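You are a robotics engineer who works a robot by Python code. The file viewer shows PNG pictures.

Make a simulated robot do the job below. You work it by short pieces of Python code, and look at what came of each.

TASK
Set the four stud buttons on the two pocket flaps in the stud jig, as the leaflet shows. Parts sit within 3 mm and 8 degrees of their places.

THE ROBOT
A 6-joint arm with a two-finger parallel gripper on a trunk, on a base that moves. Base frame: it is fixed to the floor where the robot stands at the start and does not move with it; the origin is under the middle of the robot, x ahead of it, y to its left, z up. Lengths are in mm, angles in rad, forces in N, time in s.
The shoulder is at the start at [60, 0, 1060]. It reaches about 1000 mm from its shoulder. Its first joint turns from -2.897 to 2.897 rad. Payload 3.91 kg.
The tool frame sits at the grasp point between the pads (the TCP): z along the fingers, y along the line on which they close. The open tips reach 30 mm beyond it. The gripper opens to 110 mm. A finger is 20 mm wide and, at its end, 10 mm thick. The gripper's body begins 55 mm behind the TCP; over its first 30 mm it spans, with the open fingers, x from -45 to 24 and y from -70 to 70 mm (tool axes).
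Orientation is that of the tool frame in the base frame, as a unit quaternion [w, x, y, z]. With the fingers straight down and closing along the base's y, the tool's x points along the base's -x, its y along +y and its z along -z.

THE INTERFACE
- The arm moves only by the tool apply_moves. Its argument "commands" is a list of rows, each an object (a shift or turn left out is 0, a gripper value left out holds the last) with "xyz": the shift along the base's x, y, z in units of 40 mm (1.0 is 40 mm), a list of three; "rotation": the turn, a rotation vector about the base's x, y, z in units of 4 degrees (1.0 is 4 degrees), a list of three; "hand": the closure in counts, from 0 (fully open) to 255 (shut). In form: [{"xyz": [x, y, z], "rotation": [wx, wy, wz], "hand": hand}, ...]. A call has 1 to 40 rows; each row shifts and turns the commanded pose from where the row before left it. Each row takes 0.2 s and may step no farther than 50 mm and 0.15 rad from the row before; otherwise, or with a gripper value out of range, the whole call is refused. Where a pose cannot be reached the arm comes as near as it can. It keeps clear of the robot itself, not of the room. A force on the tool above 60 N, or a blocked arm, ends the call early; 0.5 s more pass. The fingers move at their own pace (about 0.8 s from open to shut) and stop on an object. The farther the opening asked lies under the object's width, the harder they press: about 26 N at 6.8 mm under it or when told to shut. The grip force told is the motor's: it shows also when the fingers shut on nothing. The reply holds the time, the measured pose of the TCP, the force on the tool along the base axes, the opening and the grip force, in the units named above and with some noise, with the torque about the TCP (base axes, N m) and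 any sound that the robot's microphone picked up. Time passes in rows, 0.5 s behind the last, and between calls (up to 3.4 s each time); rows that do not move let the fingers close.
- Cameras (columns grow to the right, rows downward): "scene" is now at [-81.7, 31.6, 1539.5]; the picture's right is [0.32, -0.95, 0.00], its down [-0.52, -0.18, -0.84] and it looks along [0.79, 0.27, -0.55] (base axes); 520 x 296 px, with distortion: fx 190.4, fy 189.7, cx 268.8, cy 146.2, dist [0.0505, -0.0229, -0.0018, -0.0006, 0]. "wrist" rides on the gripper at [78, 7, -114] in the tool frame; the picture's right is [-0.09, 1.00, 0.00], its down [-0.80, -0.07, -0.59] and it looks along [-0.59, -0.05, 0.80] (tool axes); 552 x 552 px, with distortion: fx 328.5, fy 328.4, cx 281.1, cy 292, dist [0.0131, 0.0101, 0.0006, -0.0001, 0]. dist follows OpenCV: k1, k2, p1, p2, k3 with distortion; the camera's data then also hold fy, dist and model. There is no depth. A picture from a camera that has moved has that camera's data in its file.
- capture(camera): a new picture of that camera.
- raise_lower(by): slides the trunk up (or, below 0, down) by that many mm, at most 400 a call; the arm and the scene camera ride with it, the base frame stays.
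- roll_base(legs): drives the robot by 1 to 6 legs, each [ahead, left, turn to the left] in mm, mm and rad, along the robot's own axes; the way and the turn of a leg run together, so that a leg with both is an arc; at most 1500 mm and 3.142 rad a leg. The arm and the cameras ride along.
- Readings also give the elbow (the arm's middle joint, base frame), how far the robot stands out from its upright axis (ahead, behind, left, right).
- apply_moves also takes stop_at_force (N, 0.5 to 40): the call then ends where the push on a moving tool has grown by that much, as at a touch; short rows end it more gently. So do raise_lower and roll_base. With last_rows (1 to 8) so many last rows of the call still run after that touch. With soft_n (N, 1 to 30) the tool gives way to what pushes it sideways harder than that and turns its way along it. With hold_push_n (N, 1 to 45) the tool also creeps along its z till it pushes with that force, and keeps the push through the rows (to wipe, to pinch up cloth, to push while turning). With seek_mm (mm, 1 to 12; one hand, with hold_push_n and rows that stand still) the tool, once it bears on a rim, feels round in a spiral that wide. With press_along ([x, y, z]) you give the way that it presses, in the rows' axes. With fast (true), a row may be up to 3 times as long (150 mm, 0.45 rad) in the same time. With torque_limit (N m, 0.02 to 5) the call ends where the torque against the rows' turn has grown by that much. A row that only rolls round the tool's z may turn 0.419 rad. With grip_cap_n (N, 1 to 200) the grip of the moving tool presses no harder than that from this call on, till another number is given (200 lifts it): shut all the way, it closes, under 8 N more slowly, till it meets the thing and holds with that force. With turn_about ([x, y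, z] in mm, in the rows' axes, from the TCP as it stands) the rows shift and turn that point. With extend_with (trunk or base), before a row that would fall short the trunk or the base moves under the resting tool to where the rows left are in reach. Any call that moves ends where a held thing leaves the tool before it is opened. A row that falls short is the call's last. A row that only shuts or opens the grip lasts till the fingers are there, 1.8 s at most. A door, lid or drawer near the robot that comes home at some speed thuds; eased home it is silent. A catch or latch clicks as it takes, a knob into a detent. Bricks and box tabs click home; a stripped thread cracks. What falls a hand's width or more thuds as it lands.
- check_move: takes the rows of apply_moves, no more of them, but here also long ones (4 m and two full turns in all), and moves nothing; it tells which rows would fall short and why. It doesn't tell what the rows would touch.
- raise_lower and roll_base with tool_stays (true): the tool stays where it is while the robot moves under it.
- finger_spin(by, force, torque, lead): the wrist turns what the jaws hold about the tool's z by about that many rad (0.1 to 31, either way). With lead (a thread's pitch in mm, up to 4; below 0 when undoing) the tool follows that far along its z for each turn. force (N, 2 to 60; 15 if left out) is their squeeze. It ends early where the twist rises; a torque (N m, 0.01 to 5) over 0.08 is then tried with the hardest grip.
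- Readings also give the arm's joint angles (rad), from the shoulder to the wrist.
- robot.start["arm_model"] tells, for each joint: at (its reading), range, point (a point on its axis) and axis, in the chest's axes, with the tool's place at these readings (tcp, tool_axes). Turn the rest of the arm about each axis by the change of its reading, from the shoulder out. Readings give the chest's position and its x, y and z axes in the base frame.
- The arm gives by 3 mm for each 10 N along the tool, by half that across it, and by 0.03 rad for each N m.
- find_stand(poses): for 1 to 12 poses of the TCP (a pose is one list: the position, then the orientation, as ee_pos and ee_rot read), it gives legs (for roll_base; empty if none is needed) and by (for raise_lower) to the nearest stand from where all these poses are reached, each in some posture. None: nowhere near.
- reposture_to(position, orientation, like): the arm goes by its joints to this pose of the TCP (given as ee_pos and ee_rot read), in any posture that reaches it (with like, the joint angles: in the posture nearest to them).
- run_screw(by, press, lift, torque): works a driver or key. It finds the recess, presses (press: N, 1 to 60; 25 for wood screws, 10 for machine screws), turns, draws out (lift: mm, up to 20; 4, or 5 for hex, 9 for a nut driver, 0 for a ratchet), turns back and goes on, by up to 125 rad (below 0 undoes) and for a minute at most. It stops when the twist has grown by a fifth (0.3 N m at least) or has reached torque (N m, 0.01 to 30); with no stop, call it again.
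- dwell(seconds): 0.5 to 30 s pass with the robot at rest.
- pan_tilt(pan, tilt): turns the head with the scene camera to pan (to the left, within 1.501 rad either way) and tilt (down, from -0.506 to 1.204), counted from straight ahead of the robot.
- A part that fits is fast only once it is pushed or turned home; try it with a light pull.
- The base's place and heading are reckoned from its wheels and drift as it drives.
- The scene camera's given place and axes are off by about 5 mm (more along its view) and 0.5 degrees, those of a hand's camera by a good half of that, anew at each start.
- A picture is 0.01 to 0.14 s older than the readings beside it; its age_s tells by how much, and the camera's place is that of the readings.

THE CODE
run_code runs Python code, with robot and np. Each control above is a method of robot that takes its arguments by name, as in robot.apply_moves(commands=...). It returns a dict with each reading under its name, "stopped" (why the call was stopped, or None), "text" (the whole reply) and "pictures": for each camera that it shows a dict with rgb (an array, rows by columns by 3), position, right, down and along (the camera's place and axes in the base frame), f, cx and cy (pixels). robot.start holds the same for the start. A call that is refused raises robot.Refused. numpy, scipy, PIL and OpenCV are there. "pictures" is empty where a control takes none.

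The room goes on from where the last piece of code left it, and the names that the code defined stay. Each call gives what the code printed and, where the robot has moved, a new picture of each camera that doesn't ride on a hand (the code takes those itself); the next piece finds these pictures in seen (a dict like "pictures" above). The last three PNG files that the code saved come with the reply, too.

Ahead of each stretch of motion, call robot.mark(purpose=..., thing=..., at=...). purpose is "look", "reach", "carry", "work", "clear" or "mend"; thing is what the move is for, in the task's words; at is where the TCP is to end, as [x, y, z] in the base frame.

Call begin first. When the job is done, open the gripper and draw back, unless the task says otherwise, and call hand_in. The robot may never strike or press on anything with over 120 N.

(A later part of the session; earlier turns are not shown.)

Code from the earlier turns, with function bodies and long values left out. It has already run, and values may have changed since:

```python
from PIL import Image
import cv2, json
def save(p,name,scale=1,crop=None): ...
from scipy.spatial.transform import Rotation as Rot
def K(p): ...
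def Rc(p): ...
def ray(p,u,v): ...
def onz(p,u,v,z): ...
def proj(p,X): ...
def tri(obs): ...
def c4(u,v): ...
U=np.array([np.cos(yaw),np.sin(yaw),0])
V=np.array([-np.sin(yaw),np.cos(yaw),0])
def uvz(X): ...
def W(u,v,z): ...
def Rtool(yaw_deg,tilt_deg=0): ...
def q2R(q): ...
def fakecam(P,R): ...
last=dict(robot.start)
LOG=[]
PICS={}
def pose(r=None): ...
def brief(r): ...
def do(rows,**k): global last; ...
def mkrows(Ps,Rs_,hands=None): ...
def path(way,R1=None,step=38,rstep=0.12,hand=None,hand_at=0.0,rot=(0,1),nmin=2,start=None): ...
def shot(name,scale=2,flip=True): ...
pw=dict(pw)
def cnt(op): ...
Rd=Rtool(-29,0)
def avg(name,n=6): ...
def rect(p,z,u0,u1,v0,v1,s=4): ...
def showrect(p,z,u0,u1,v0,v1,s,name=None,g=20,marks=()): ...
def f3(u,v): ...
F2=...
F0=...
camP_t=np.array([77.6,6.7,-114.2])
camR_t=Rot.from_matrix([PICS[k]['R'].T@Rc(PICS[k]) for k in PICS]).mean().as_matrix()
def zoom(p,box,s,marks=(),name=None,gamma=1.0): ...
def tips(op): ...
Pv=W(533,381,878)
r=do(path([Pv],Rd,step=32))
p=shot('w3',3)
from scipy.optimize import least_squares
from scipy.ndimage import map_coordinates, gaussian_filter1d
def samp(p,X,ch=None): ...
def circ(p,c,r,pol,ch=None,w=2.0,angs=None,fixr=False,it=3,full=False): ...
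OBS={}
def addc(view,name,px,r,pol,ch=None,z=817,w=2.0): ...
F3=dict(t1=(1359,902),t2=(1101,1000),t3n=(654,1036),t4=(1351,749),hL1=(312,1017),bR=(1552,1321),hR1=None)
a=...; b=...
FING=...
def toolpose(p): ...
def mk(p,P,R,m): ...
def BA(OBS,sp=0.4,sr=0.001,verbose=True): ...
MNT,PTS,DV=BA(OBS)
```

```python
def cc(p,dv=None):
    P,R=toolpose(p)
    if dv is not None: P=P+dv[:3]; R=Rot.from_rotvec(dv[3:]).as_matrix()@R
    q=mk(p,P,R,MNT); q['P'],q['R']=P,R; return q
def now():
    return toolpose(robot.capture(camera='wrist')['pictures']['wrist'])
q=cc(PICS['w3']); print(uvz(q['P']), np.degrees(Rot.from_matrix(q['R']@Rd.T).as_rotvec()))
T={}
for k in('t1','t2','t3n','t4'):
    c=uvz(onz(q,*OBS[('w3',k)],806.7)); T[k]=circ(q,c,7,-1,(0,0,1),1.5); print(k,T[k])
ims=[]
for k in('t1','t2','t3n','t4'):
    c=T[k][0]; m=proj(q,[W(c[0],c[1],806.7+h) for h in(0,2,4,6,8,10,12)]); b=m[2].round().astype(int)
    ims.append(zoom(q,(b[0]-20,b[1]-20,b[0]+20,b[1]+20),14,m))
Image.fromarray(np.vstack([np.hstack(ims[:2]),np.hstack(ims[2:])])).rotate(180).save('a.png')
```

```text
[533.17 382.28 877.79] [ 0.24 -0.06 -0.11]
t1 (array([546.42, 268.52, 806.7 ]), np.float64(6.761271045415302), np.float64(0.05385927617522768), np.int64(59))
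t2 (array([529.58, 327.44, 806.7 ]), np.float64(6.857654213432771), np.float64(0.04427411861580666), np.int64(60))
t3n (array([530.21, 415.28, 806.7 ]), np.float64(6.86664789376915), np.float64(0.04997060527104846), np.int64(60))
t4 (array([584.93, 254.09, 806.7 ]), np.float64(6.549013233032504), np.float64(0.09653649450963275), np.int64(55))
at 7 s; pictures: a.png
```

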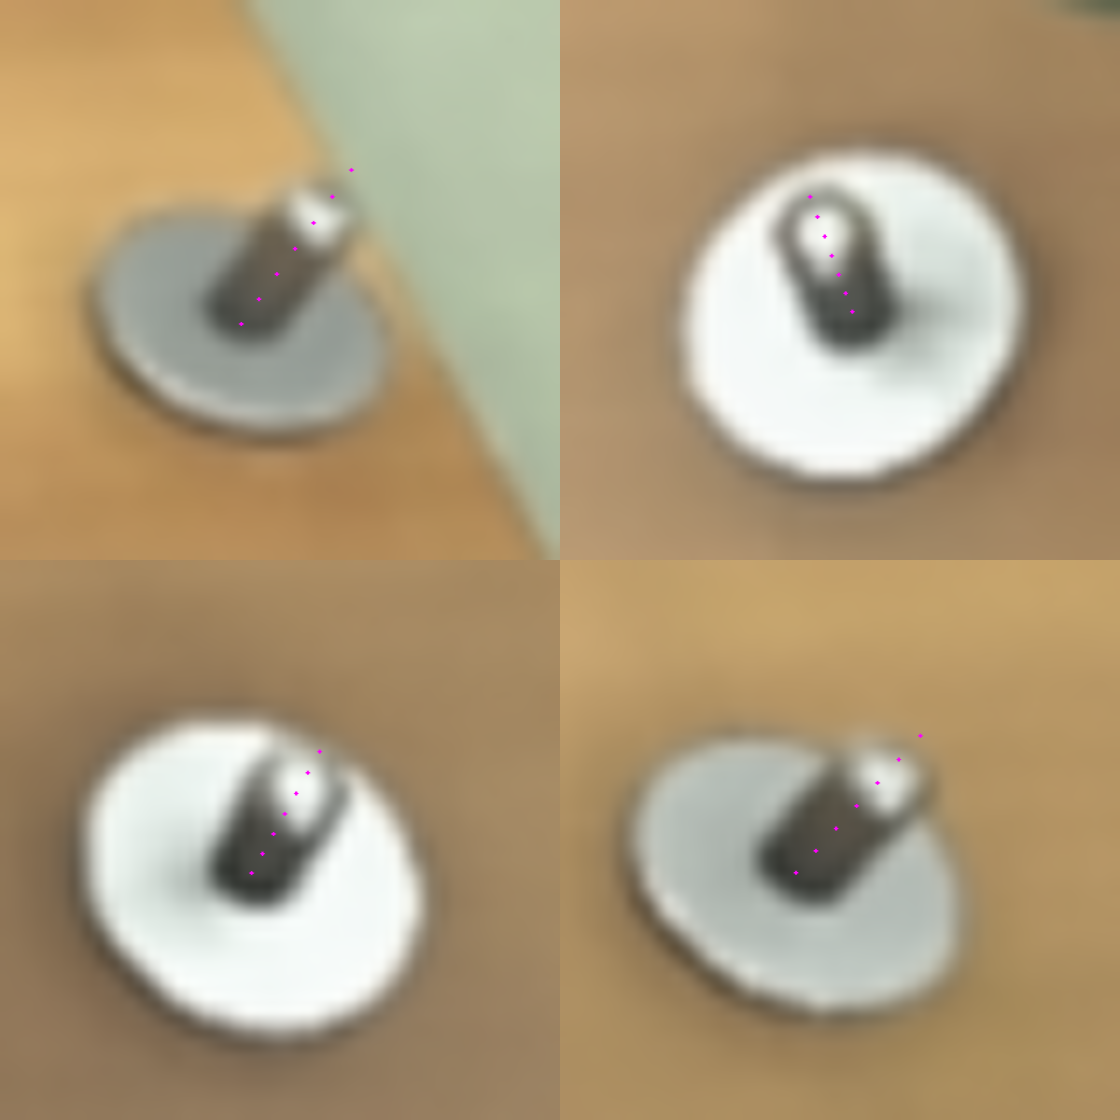

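```python
def go(way,R1=None,kw={},**k):
    rows=path([W(*w) for w in way],R1,start=now(),**k); r=do(rows,**kw)
    P,R=now(); print('   cam-TCP',uvz(P),'rot err',np.degrees(Rot.from_matrix(R@(R if R1 is None else R1).T).as_rotvec()),len(rows),'rows'); return r
def still(n,hand=None,**k):
    return do([dict(xyz=[0,0,0],**({} if hand is None else dict(hand=hand))) for i in range(n)],**k)
def view(name,n=4,box=(190,170,370,330),s=6,gamma=0.8,marks=()):
    shot(name); avg(name,n); import os; os.remove(name+'.png'); q=cc(PICS[name])
    Image.fromarray(zoom(q,box,s,marks,gamma=gamma)).rotate(180).save('z_'+name+'.png'); return q
tg=(535.2,415.3,839.3)
robot.mark(purpose='reach',thing='first tack (stud)',at=W(*tg).tolist())
go([(535.2,415.3,872),(535.2,415.3,862),tg],Rd,step=16,kw=dict())
q=view('w4')
c=circ(q,(530.2,415.3,806.7),6.9,-1,(0,0,1),1.5); print(c, 'in tool',q['R'].T@(W(*c[0])-q['P']))
```

```text
t 8.5 uvz [534.74 412.35 839.4 ] F(uvz) [-0.19 -0.9   0.2 ] open 22.0 grip 0.1 stopped None
   > joints allow a turn about the tool's z of: [2.094, -3.665]
   cam-TCP [535.35 414.68 838.91] rot err [ 0.12  0.19 -0.1 ] 5 rows
(array([530.85, 415.26, 806.7 ]), np.float64(7.03821946604628), np.float64(0.04903573624014257), np.int64(60)) in tool [ 4.38  0.56 32.22]
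at 9 s; pictures: scene, z_w4.png
```

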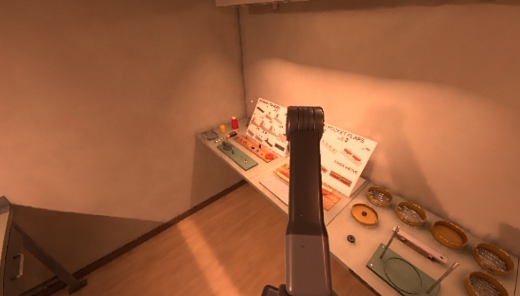

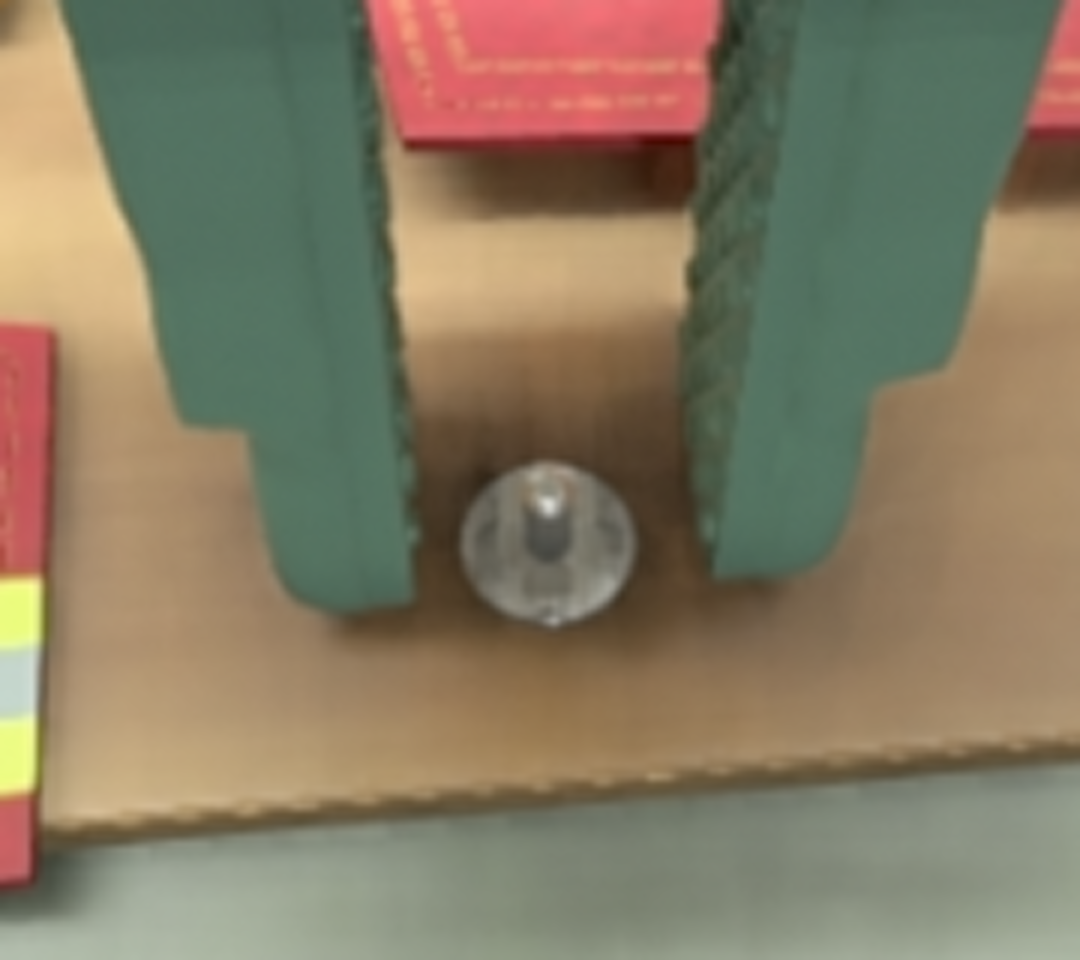

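```python
def track(view,name,c,r,pol,ch=None,w=1.5):
    q=cc(PICS[view]); cN,rr,e,n=circ(q,c,r,pol,ch,w); OBS[(view,name)]=proj(q,W(*cN))[0]; print(view,name,cN,round(rr,2),round(e,2),n); return cN
for k in('t1','t2','t3n'): track('w4',k,T[k][0],6.9,-1,(0,0,1))
for vw in('w2','w3','w4'): track(vw,'hL1',PTS['hL1'],2.8,1,(-0.5,1,0),1.2)
for vw in('w2',): track(vw,'hL2',PTS['hL2'],2.8,1,(-0.5,1,0),1.2)
q=cc(PICS['w4'])
m=proj(q,[W(*PTS[k]) for k in('cL3','cL4','cLt','cR','cR2','pR','boR0','bR','hL1','hL2')])
zoom(q,(0,0,552,340),3,m,'a.png'); print(m)
```

```text
w4 t1 [546.95 269.31 806.7 ] 6.67 0.09 51
w4 t2 [530.2  327.83 806.7 ] 6.81 0.05 60
w4 t3n [530.84 415.26 806.7 ] 7.04 0.05 60
w2 hL1 [538.54 480.15 807.85] 3.22 0.03 20
w3 hL1 [539.65 481.3  807.85] 3.03 0.05 26
w4 hL1 [539.88 481.07 807.85] 3.03 0.05 28
w2 hL2 [536.42 563.01 808.93] 3.39 0.05 24
[[ 362.74  181.09]
 [ 358.82  273.54]
 [ 488.15  287.75]
 [  71.95  351.74]
 [ 300.9   304.25]
 [-124.2   156.28]
 [ -93.95  226.88]
 [-123.75  123.41]
 [ 413.2   244.86]
 [ 600.17  227.01]]
at 9 s; pictures: a.png
```

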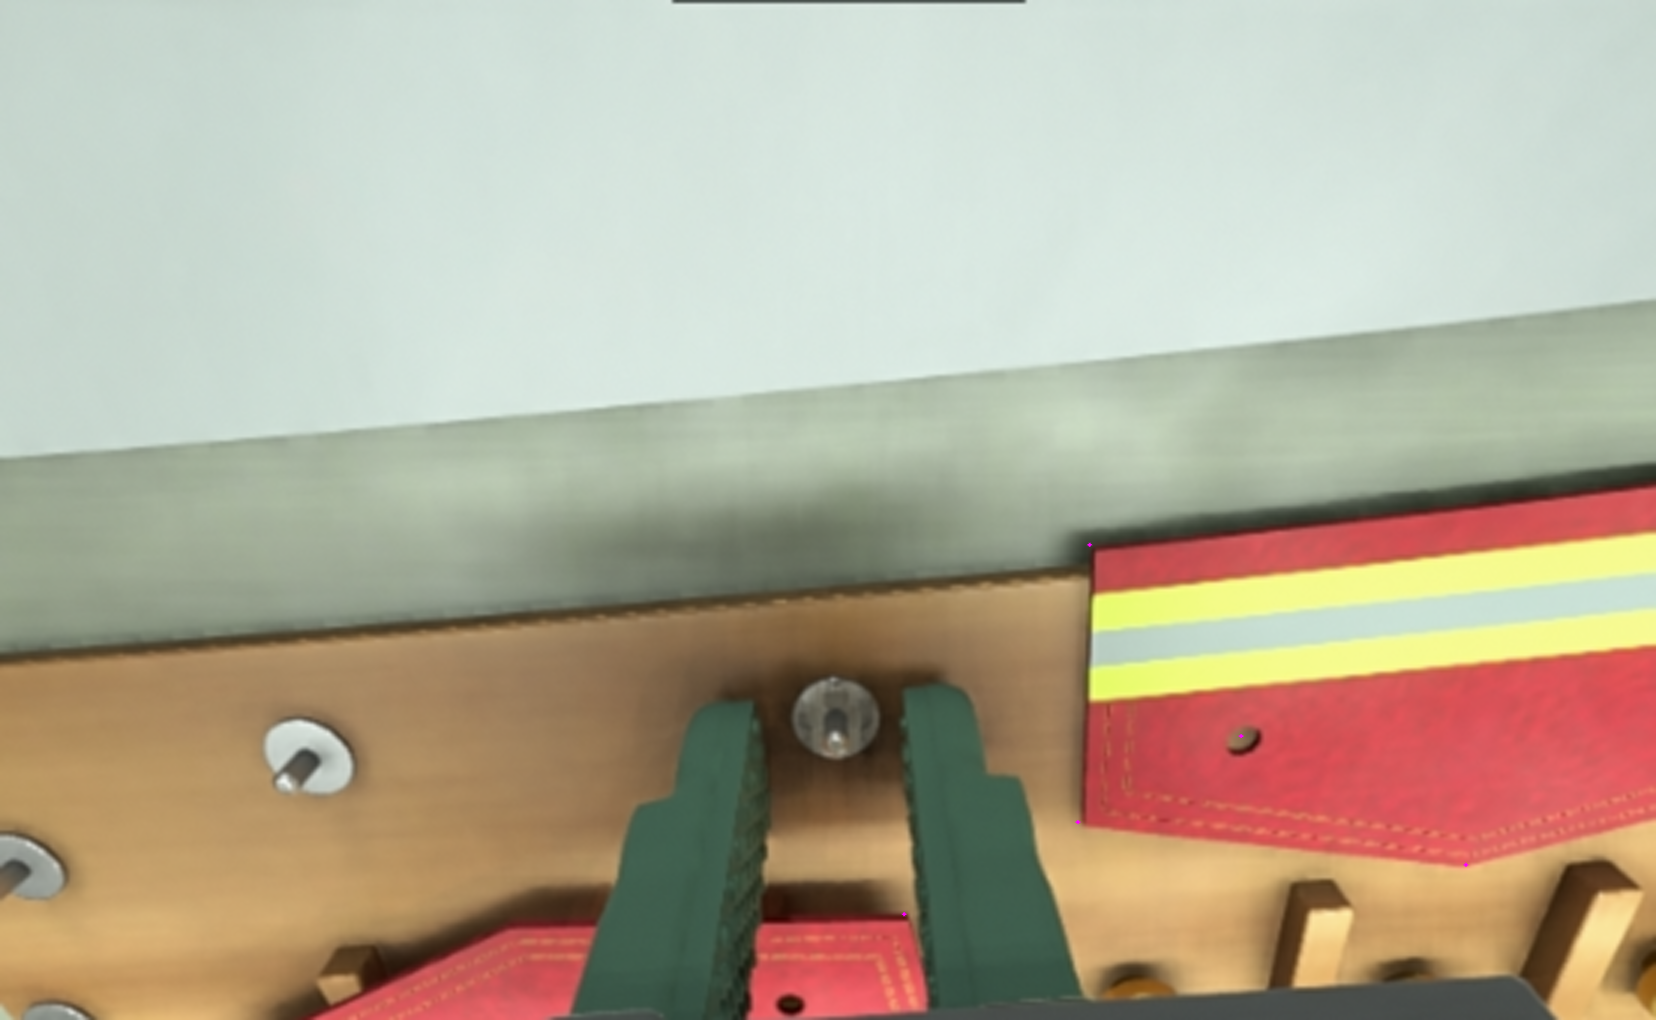

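```python
RG=(1,-1,0)
for vw in('w2','w3','w4'): track(vw,'hL1',PTS['hL1'],2.5,1,RG,1.2)
track('w2','hL2',PTS['hL2'],2.5,1,RG,1.2)
def u3(u,v): return np.array([(u+0.5)/3-0.5,(v+0.5)/3-0.5])
for k,px in dict(cL3=(1094,549),cL4=(1085,823),cLt=(1464,867),cR2=(908,919)).items(): OBS[('w4',k)]=u3(*px)
MNT,PTS,DV=BA(OBS)
q=cc(PICS['w4']);c=circ(q,PTS['t3n'],6.9,-1,(0,0,1),1.5); print(c, 'in tool',q['R'].T@(W(*c[0])-q['P']))
```

```text
w2 hL1 [538.51 480.17 807.85] 2.36 0.05 60
w3 hL1 [539.81 481.54 807.85] 2.55 0.05 60
w4 hL1 [540.15 481.33 807.85] 2.55 0.01 60
w2 hL2 [536.53 563.46 808.93] 2.45 0.01 60
cost 32.13208475725495 64 mount [0.28 0.55 2.03] [0.38 0.27 0.55] [-0.42  0.18 -0.18] [0.09 0.11 0.08] [ 0.94  9.59 29.96]
w0 [-0.17 -0.19 -0.14] [ 0.01  0.03 -0.02]
w2 [0.45 0.72 0.2 ] [ 0.05 -0.07 -0.07]
w3 [ 0.21 -0.15 -0.21] [-0.05  0.03  0.04]
w4 [-0.49 -0.38  0.14] [ 0.02 -0.    0.02]
bL [469.78 592.48 813.72] [0.64 0.48 1.08]
bR [469.56 272.87 811.26] [0.4  0.59 1.03]
bR0 [401.88 272.94 811.58] [0.43 0.53 1.02]
boR [626.14 241.71 803.06] [0.86 2.02 2.05]
boR0 [511.04 244.17 804.9 ] [0.44 1.47 1.97]
cL1 [503.71 589.55 808.39] [0.72 0.48 1.16]
cL2 [550.98 590.71 808.14] [0.87 0.49 1.25]
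cL3 [506.2  454.79 807.7 ] [0.66 0.33 1.49]
cL4 [555.1  456.4  805.72] [0.84 0.34 1.33]
cLt [568.46 523.48 808.92] [0.97 0.43 1.18]
cR [586.5  292.05 817.13] [0.7  1.28 1.65]
cR2 [564.6  424.32 817.05] [0.73 0.41 1.17]
hL1 [539.8  481.16 807.85] [0.61 0.34 0.98]
hL2 [537.65 564.63 809.31] [0.79 0.45 1.23]
hR1 [597.46 318.5  815.91] [0.88 1.26 1.87]
pR [480.3  262.93 810.81] [0.5  1.15 1.84]
s1 [431.5  313.44 810.89] [0.4  0.51 1.09]
s2 [431.64 397.03 811.41] [0.4  0.37 1.07]
s3 [431.76 468.87 811.15] [0.45 0.34 1.04]
s4 [431.91 552.49 812.11] [0.54 0.43 1.03]
t1 [547.2  267.72 805.54] [0.41 0.79 1.02]
t2 [529.99 327.14 806.25] [0.4  0.61 1.05]
t3n [530.01 414.93 807.56] [0.65 0.4  1.42]
t4 [586.08 253.03 805.61] [0.59 1.36 1.57]
(array([530.41, 415.3 , 807.56]), np.float64(7.00007067035267), np.float64(0.04900689470376607), np.int64(60)) in tool [ 4.82  0.6  31.36]
at 9 s; pictures: none, as the robot has not moved
```

```python
robot.mark(purpose='reach',thing='first tack (stud)',at=W(535.3,415.3,839).tolist())
r=do([dict(xyz=(W(0,0.5,0)/40).tolist(),hand=255),dict(xyz=[0,0,0],hand=255),dict(xyz=[0,0,0],hand=255)],grip_cap_n=18)
q=view('w5',box=(230,195,330,285),s=11); print(uvz(q['P']))
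```

```text
t 10.5 uvz [535.01 413.3  839.4 ] F(uvz) [ 0.5  -0.29  1.3 ] open 2.8 grip 15.9 stopped None
   > mean force: [-0.17, -0.23, 0.79]
   > joints allow a turn about the tool's z of: [2.094, -3.665]
[534.7  413.48 840.39]
at 11 s; pictures: scene, z_w5.png
```

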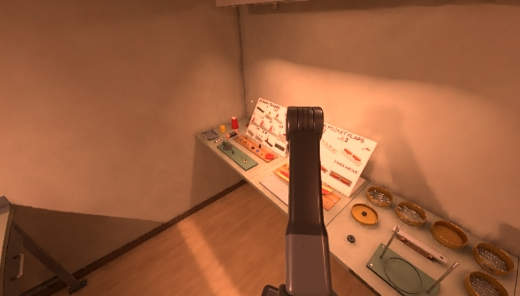

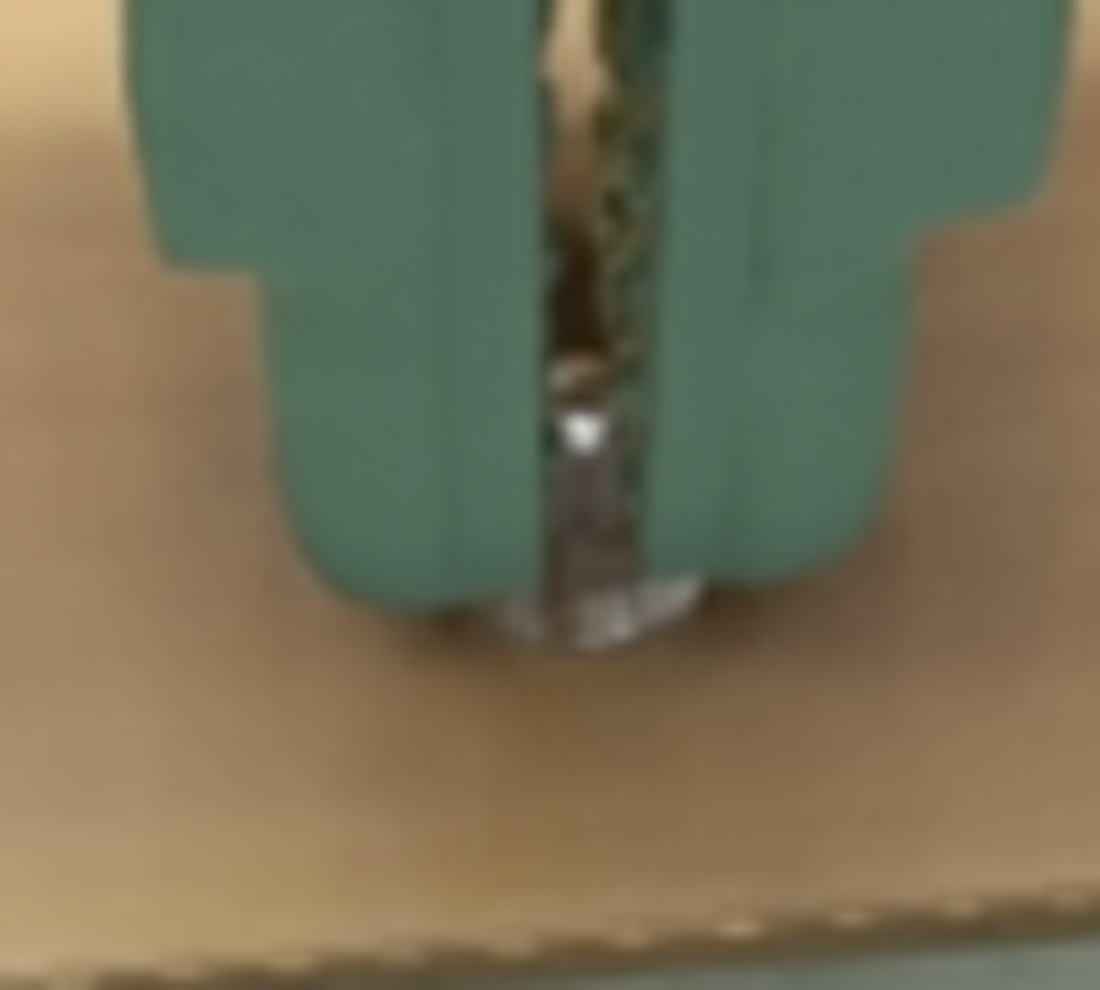

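```python
p5=dict(PICS['w5']); 
for k in('position','right','down','along'): p5[k]=PICS['w4'][k]
q4=cc(PICS['w4']); q5=cc(p5)
for k,r_,pol,ch in(('t1',6.9,-1,(0,0,1)),('t2',6.9,-1,(0,0,1)),('hL1',2.5,1,RG)):
    a=circ(q4,PTS[k],r_,pol,ch,1.5)[0]; b=circ(q5,PTS[k],r_,pol,ch,1.5)[0]; print(k,'camera moved by',a-b)
print(np.degrees(Rot.from_matrix(Rc(PICS['w5'])@Rc(PICS['w4']).T).as_rotvec()))
for L in LOG: print(L['ee_pos'],L['ee_rot'],L['joint angles'],L['chest position'])
```

```text
t1 camera moved by [0.22 0.46 0.  ]
t2 camera moved by [0.04 0.68 0.  ]
hL1 camera moved by [-0.36  0.73  0.  ]
[-0.31  0.22 -0.03]
[711.4, 87.0, 1118.0] [0.266, 0.238, 0.932, -0.068] [-0.342, 0.684, 0.0, 1.211, -0.517, 0.92, 1.091] [1.4, 1.4, 1059.9]
[642.4, 105.8, 984.9] [0.003, 0.251, 0.968, -0.002] [-0.291, 0.822, 0.0, 1.189, -0.007, 1.127, 0.801] [1.6, 1.4, 1059.9]
[651.0, 73.5, 878.1] [0.001, 0.252, 0.968, 0.001] [-0.234, 0.986, 0.0, 1.222, 0.003, 0.932, 0.74] [1.8, 1.3, 1059.9]
[667.6, 101.4, 839.4] [-0.001, 0.251, 0.968, 0.0] [-0.271, 1.086, 0.0, 1.141, 0.003, 0.918, 0.778] [3.5, 0.2, 1059.9]
[668.3, 102.1, 839.4] [-0.004, 0.252, 0.968, -0.001] [-0.274, 1.087, 0.0, 1.134, 0.0, 0.927, 0.782] [3.3, 0.2, 1059.9]
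at 11 s; pictures: none, as the robot has not moved
```

```python
EST=dict(P=W(535.0,415.3,839.1),R=Rd.copy())
HIST=[]
def go(way,R1=None,kw={},extra=[],**k):
    rows=path([W(*w) for w in way],R1,start=(EST['P'],EST['R']),**k)+extra; P0=EST['P'].copy(); r=do(rows,**kw)
    EST['P']=W(*way[-1])+sum((np.array(e['xyz'])*40 for e in extra),np.zeros(3))
    if R1 is not None: EST['R']=R1
    P,R=now(); print('   est',uvz(EST['P']),'cam-TCP',uvz(P),'rot err',np.degrees(Rot.from_matrix(R@EST['R'].T).as_rotvec()),len(rows),'rows',r['robot x, y, heading']); return r
def ce(p,P=None,R=None):
    P=p['estP'] if P is None else P; R=p['estR'] if R is None else R
    q=mk(p,P,R,MNT); q['P'],q['R']=P,R; return q
def view(name,n=4,box=(190,170,370,330),s=6,gamma=0.8,marks=(),full=True):
    shot(name); avg(name,n); import os; p=PICS[name]; p['estP']=EST['P'].copy(); p['estR']=EST['R'].copy(); q=ce(p)
    os.remove(name+'.png')
    if full: Image.fromarray(zoom(q,(0,0,552,345),2,gamma=0.9)).rotate(180).save('full.png')
    Image.fromarray(zoom(q,box,s,marks,gamma=gamma)).rotate(180).save('zoom.png'); return q
robot.mark(purpose='carry',thing='first tack (stud)',at=W(436.7,552.5,843.5).tolist())
go([(535,415.3,885),(470,552.5,885),(445,552.5,855)],step=32)
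q=view('w6',box=(220,170,340,280),s=9)
```

```text
t 12.7 uvz [443.37 552.41 855.  ] F(uvz) [-0.01  0.22 -0.4 ] open 2.8 grip 15.7 stopped None
   > joints allow a turn about the tool's z of: [1.92, -4.014]
   est [445.  552.5 855. ] cam-TCP [443.55 551.74 855.23] rot err [-0.18  0.1  -0.12] 8 rows [1.0, 1.7, -0.003]
at 13 s; pictures: scene, full.png, zoom.png
```

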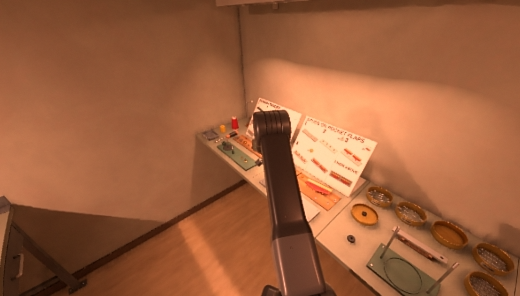

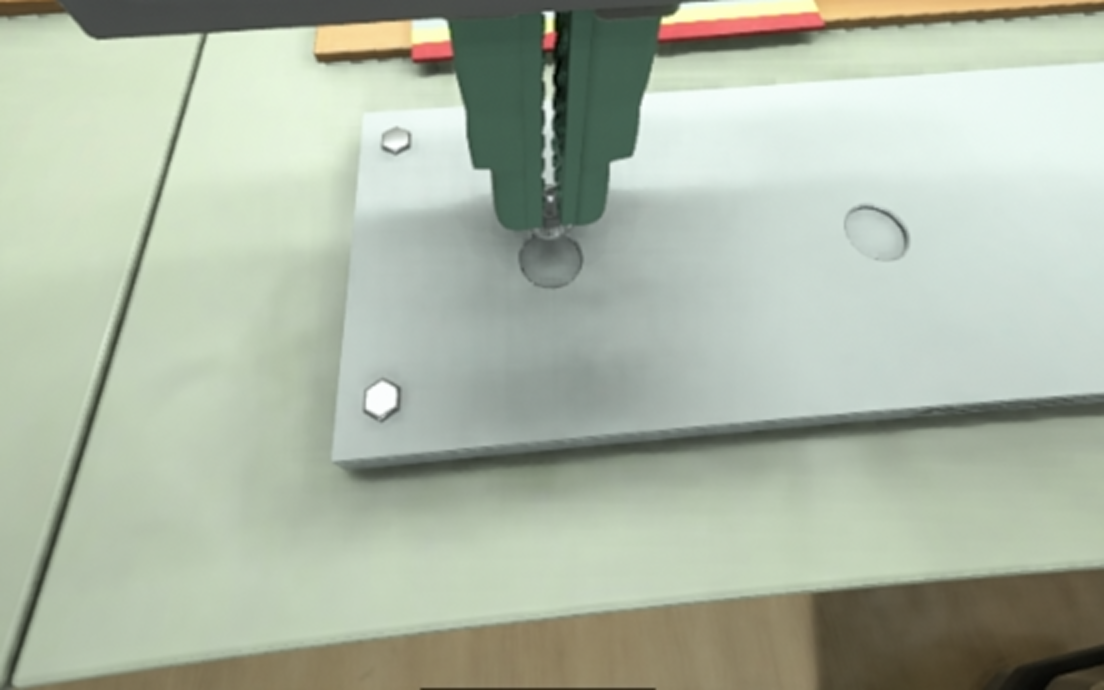

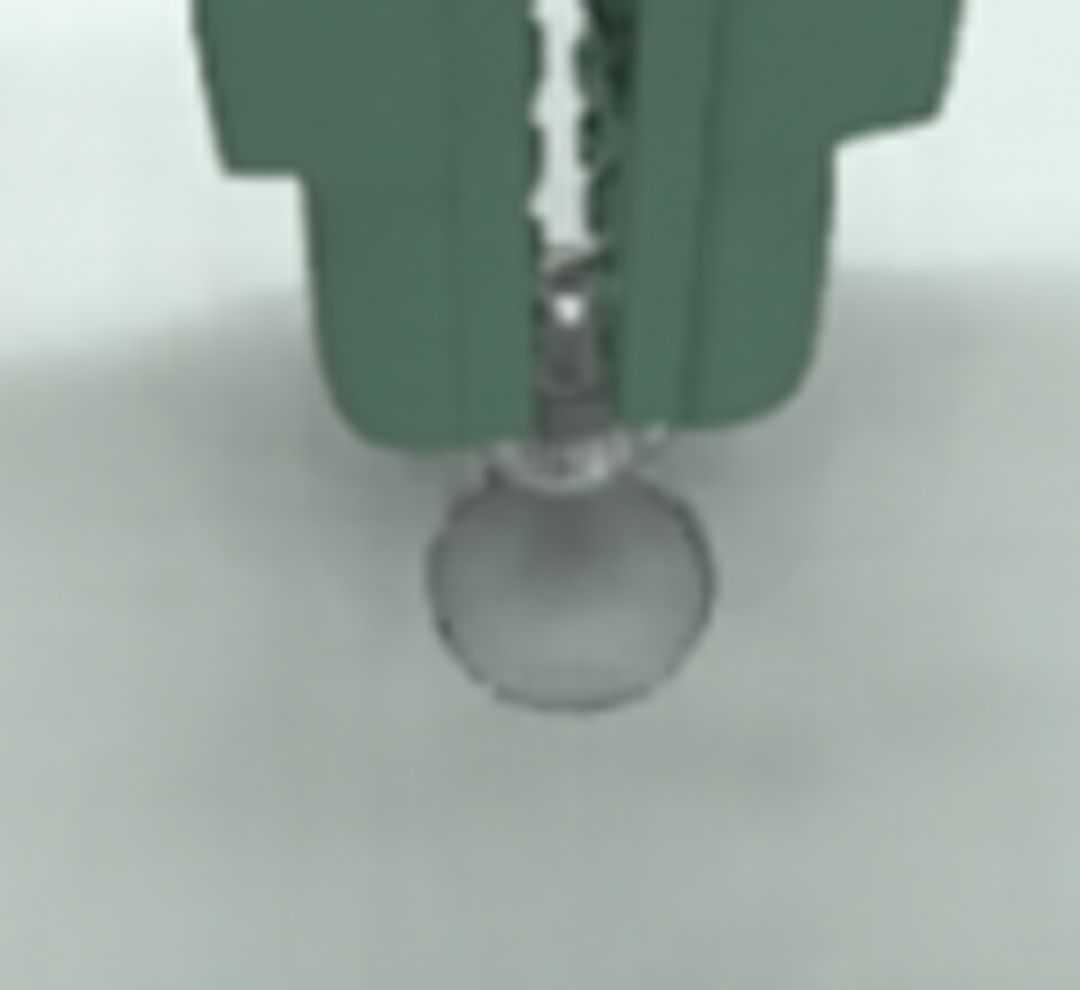

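```python
A_=list(range(40,321,5))
s4=circ(q,(431.9,552.5,811.4),7.8,0,None,1.8,A_); s3=circ(q,(431.8,468.9,811.4),7.8,0,None,1.8); print(s4,s3)
OBS[('w6','s4')]=proj(q,W(*s4[0]))[0]; OBS[('w6','s3')]=proj(q,W(*s3[0]))[0]
zt=uvz(EST['P'])[2]-32.0
e=uvz(EST['P'])
im=showrect(q,zt,e[0]-25,e[0]+10,e[1]-18,e[1]+18,24,'a.png',g=5,marks=[(e[0]-4.7,e[1],7.0)])
im=showrect(q,811.4,380,500,440,620,8,'b.png',g=10,marks=[(*s4[0][:2],s4[1]),(*s3[0][:2],s3[1])])
```

```text
(array([433. , 552.7, 811.4]), np.float64(7.508229573407961), np.float64(0.08824985510300287), np.int64(57)) (array([432.66, 469.64, 811.4 ]), np.float64(7.243016310062365), np.float64(0.09029240045815135), np.int64(60))
at 13 s; pictures: a.png, b.png
```

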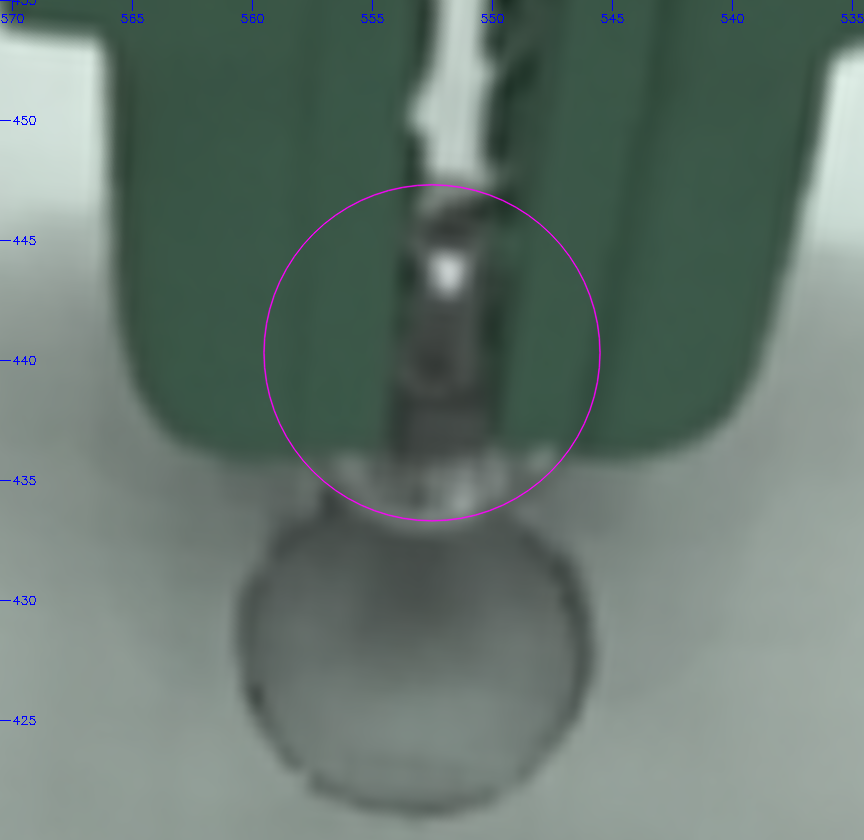

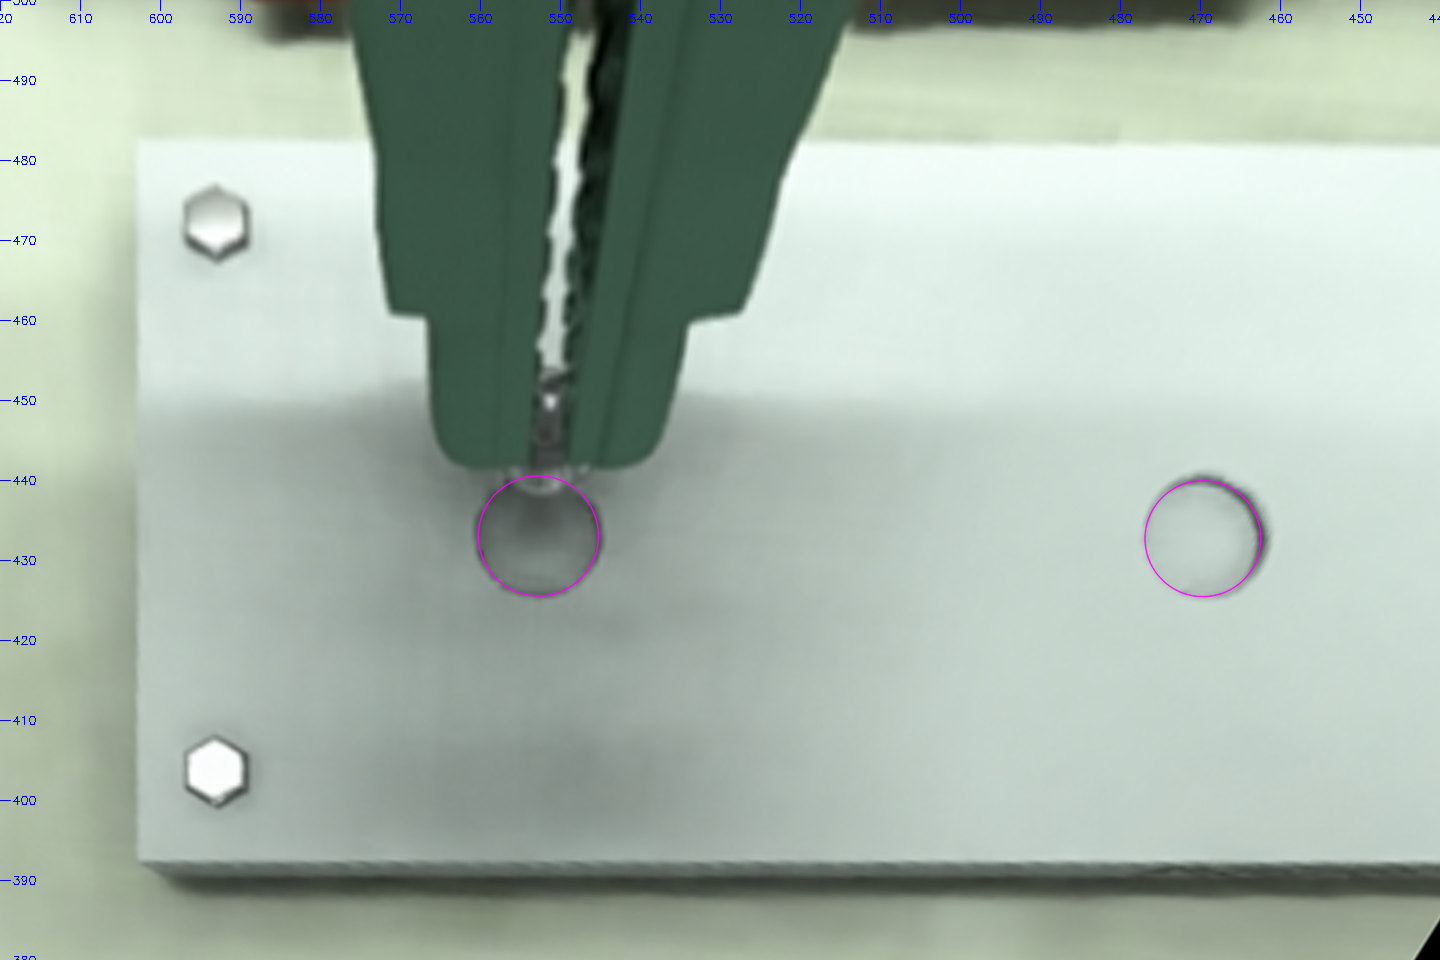

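```python
def dn(n,d=1.0): return [dict(xyz=[0,0,-d/40]) for i in range(n)]
go([(438.0,552.9,853),(438.0,552.9,846.5)],step=5,extra=dn(7,0.8),kw=dict(stop_at_force=2.5))
print(last['text'])
q=view('w7',box=(230,195,330,285),s=11)
```

```text
t 15.2 uvz [437.5 552.7 845. ] F(uvz) [-1.75  0.06  0.7 ] open 2.8 grip 16.2 stopped stopped in row 10: the force on the tool changed by as much as was asked; the commanded pose now lies on the row's line, as far along as the tool got
   > joints allow a turn about the tool's z of: [1.92, -4.014]
   > stopped in row 10: the force on the tool changed by as much as was asked; the commanded pose now lies on the row's line, as far along as the tool got
   est [438.  552.9 840.9] cam-TCP [437.79 551.55 845.74] rot err [-0.16  0.16 -0.13] 11 rows [1.0, 1.7, -0.003]
t: 15.2
ee_pos: [650.6, 271.3, 845.0]
ee_rot: [-0.001, 0.251, 0.968, -0.001]
wrist_force: [-1.5, 0.9, 0.7]
moment: [0.06, 0.02, -0.01]
opening: 2.8
grasp_force: 16.2
joint angles: [-0.529, 1.134, 0.0, 1.005, 0.002, 1.004, 1.037]
elbow: [377.7, 185.6, 1287.6]
joints allow a turn about the tool's z of: [1.92, -4.014]
trunk travel left (down, up): [-475.0, 65.0]
robot x, y, heading: [1.0, 1.7, -0.003]
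stands out: [700.0, 280.0, 381.0, 280.0]
chest position: [1.4, 1.8, 1060.5]
chest axes: [[1.0, 0.0001, -0.0016], [-0.0001, 1.0, -0.0012], [0.0016, 0.0012, 1.0]]
head pan, tilt: [0.328, 0.579]
stopped in row 10: the force on the tool changed by as much as was asked; the commanded pose now lies on the row's line, as far along as the tool got
at 15 s; pictures: scene, full.png, zoom.png
```

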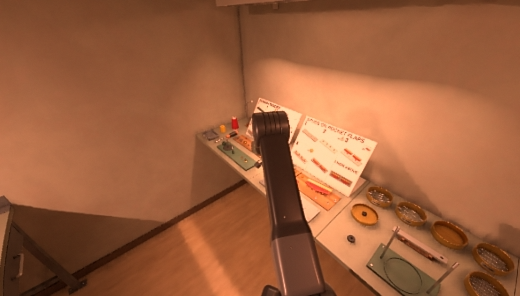

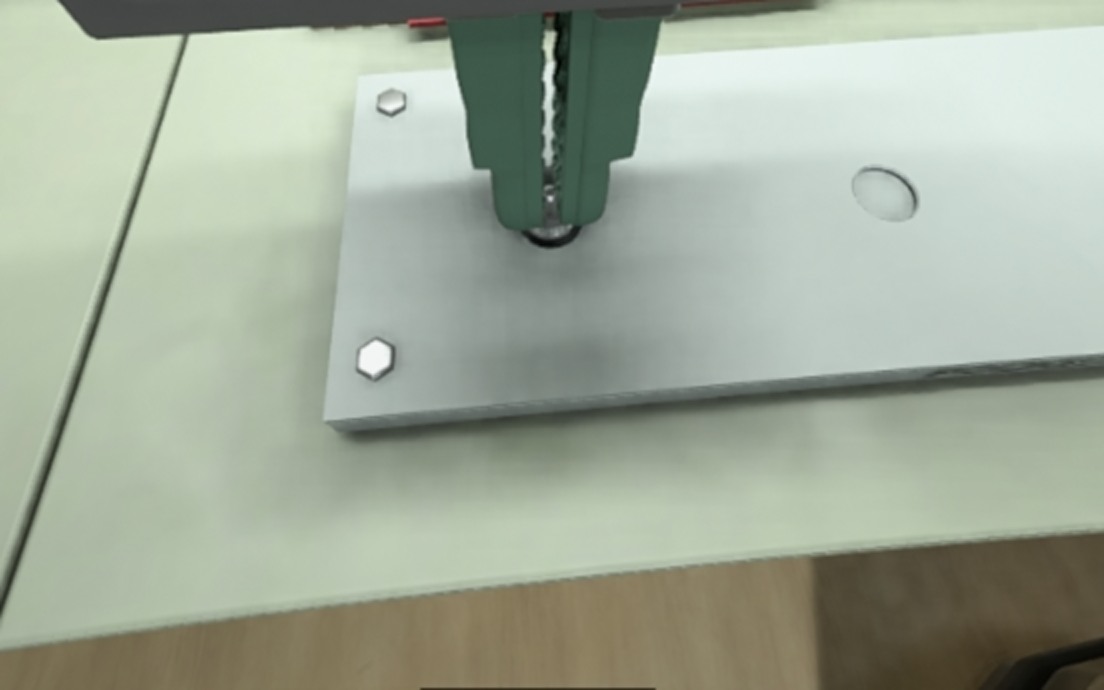

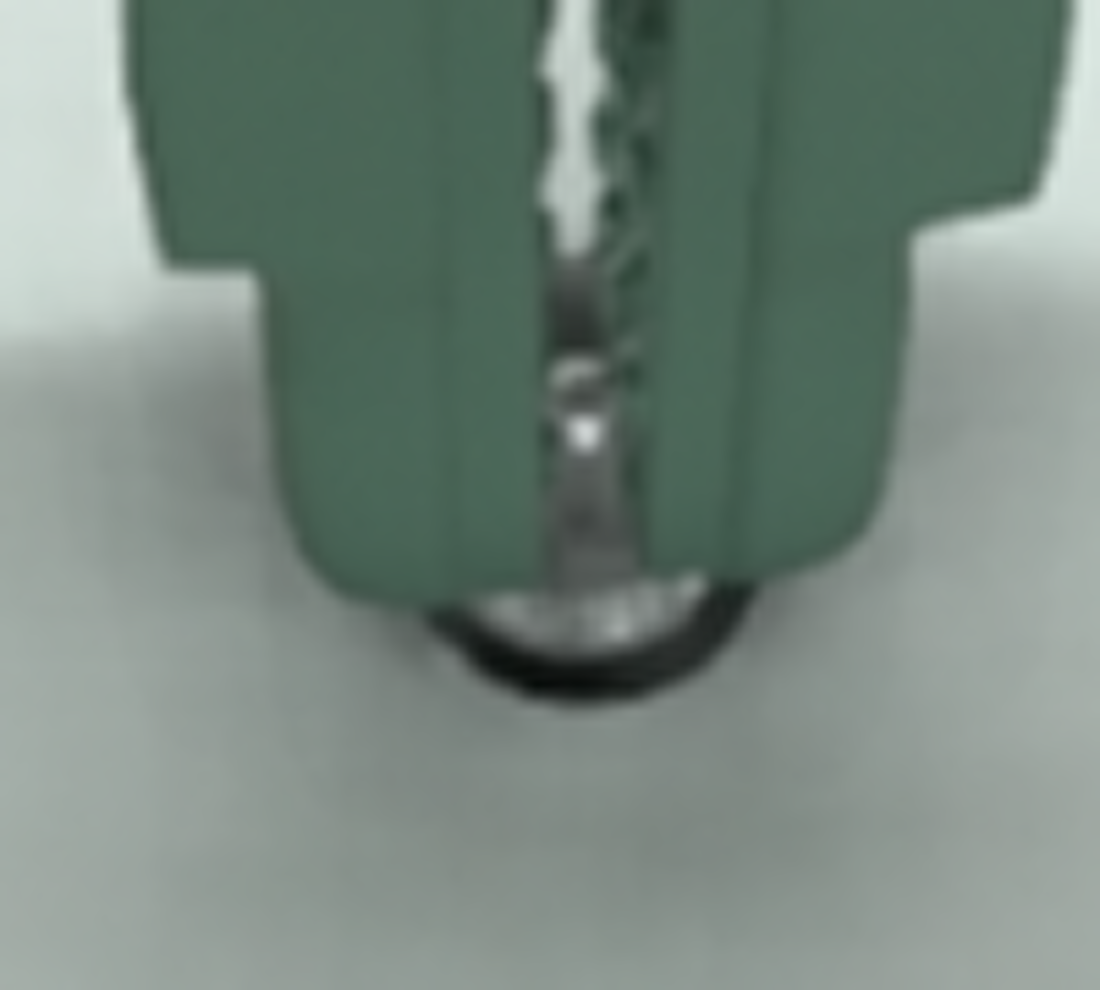

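```python
from scipy.ndimage import gaussian_filter
def hp(a,s): 
    g=a.mean(2) if a.ndim==3 else a; g=np.log(g+15); return (gaussian_filter(g,0.25*s)-gaussian_filter(g,1.5*s)).astype(np.float32)
def match(qa,qb,c,half=7,srch=3,s=8,cb=None):
    """where the patch about c (uvz) of view a lies in view b"""
    cb=c if cb is None else cb
    A=hp(rect(qa,c[2],c[0]-half-4,c[0]+half+4,c[1]-half-4,c[1]+half+4,s),s)[4*s:-4*s,4*s:-4*s]
    h=half+srch; B=hp(rect(qb,cb[2],cb[0]-h-4,cb[0]+h+4,cb[1]-h-4,cb[1]+h+4,s),s)[4*s:-4*s,4*s:-4*s]
    M=cv2.matchTemplate(B,A,cv2.TM_CCOEFF_NORMED); i,j=np.unravel_index(M.argmax(),M.shape)
    if not(0<i<M.shape[0]-1 and 0<j<M.shape[1]-1): return None,0
    sub=lambda a,b,c_: 0.5*(a-c_)/(a-2*b+c_)
    di=i+sub(*M[i-1:i+2,j])-srch*s; dj=j+sub(*M[i,j-1:j+2])-srch*s
    return np.array([cb[0]-di/s,cb[1]-dj/s,cb[2]]),float(M.max())
def locate(name,obs,sp=(3,3,3),sr=0.0015,verbose=True,setest=True):
    p=PICS[name]; P0,R0_=p['estP'],p['estR']
    X=np.array([W(*a) for a,b in obs]); px=np.array([b for a,b in obs])
    def f(x):
        q=ce(p,P0+W(*x[:3]),Rot.from_rotvec(x[3:]).as_matrix()@R0_); return np.r_[(proj(q,X)-px).ravel()/0.2,x[:3]/np.array(sp),x[3:]/sr]
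    s=least_squares(f,np.zeros(6),x_scale=[1,1,1,.005,.005,.005],loss='soft_l1',f_scale=2); x=s.x
    q=ce(p,P0+W(*x[:3]),Rot.from_rotvec(x[3:]).as_matrix()@R0_); p['locP'],p['locR']=q['P'],q['R']
    if verbose: print('located',uvz(q['P']),'shift',x[:3],'rot(uvz)',np.degrees(uvz(x[3:])),'res px',np.abs(s.fun[:-6]*0.2).reshape(-1,2).max(1))
    if setest: EST['P']=q['P'].copy()
    return q
q6=ce(PICS['w6']); PICS['w7']['estP']=W(438,552.9,845); q7=ce(PICS['w7'])
LM=[(472.0,593.1,812.5),(403.5,593.1,812.5),(432.9,469.4,811.4),(482.7,602.8,811.4),(392.2,602.8,811.4)]
obs=[]
for c in LM:
    m,sc=match(q6,q7,c,half=10 if c[1]<500 else 6); print(c,m,round(sc,2)); obs.append((c,proj(q7,W(*m))[0]))
q7=locate('w7',obs)
e=uvz(q7['P'])
showrect(q7,811.4,420,452,535,571,24,'a.png',g=5,marks=[(433,552.7,7.8)]);
```

```text
(472.0, 593.1, 812.5) [470.96 593.19 812.5 ] 0.97
(403.5, 593.1, 812.5) [402.39 593.22 812.5 ] 0.99
(432.9, 469.4, 811.4) [431.7  469.49 811.4 ] 0.98
(482.7, 602.8, 811.4) [481.63 602.79 811.4 ] 0.94
(392.2, 602.8, 811.4) [391.04 603.03 811.4 ] 0.97
located [439.18 552.81 844.91] shift [ 1.18 -0.09 -0.09] rot(uvz) [-0.02 -0.01  0.04] res px [0.06 0.09 0.07 0.18 0.17]
at 15 s; pictures: a.png
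```

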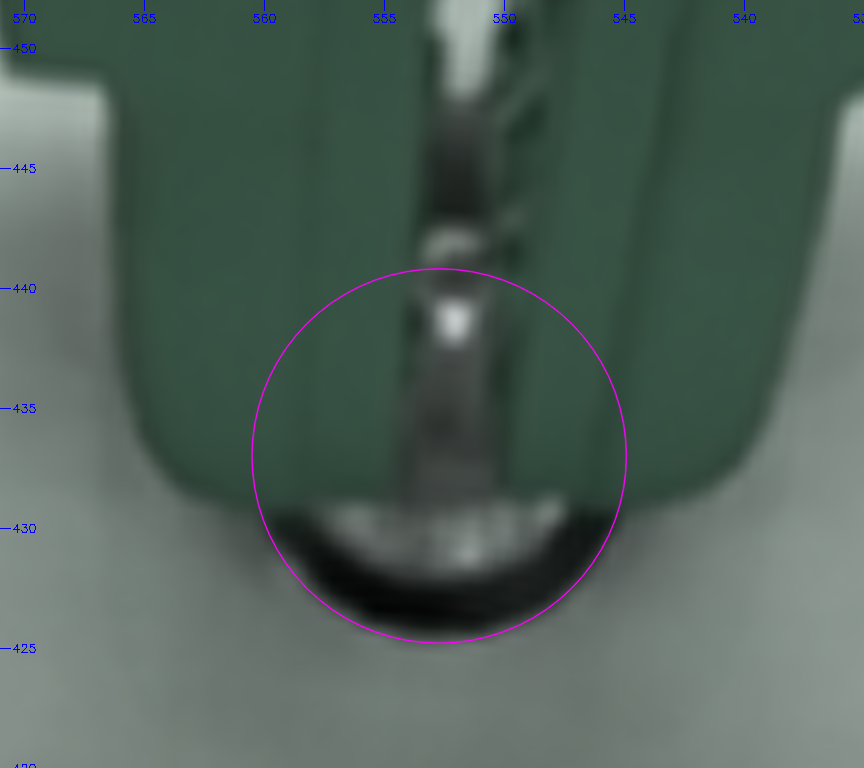

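```python
def rel(du=0,dv=0,dz=0,hand=None):
    r=dict(xyz=(W(du,dv,dz)/40).tolist())
    if hand is not None: r['hand']=hand
    return r
r=do([rel(-0.7,0,0.2),rel(-0.5,0,0),rel(0,0,-0.4)]+dn(6,0.6),stop_at_force=3)
EST['P']=W(438,552.8,843.5)
q=view('w8',box=(230,195,330,285),s=11,full=False)
def locjig(name,ref,LM,**k):
    qn=ce(PICS[name]); obs=[]
    for c in LM:
        uv=proj(qn,W(*c))[0]
        if not(12<uv[0]<540 and 12<uv[1]<325): continue
        m,sc=match(ref,qn,c,half=10 if abs(c[0]-433)<3 else 6)
        if sc>0.6: obs.append((c,proj(qn,W(*m))[0]))
    return locate(name,obs,**k)
q8=locjig('w8',q6,LM)
showrect(q8,811.4,420,452,535,571,24,'a.png',g=5,marks=[(433,552.7,7.8)]);
```

```text
t 17.4 uvz [436.03 552.46 843.8 ] F(uvz) [0.98 0.09 0.2 ] open 2.8 grip 16.2 stopped stopped in row 9: the force on the tool changed by as much as was asked; the commanded pose now lies on the row's line, as far along as the tool got
   > joints allow a turn about the tool's z of: [1.92, -4.014]
   > stopped in row 9: the force on the tool changed by as much as was asked; the commanded pose now lies on the row's line, as far along as the tool got
located [438.13 553.1  843.34] shift [ 0.13  0.3  -0.16] rot(uvz) [-0.01 -0.01  0.04] res px [0.06 0.07 0.1  0.24 0.19]
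at 17 s; pictures: scene, zoom.png, a.png
```

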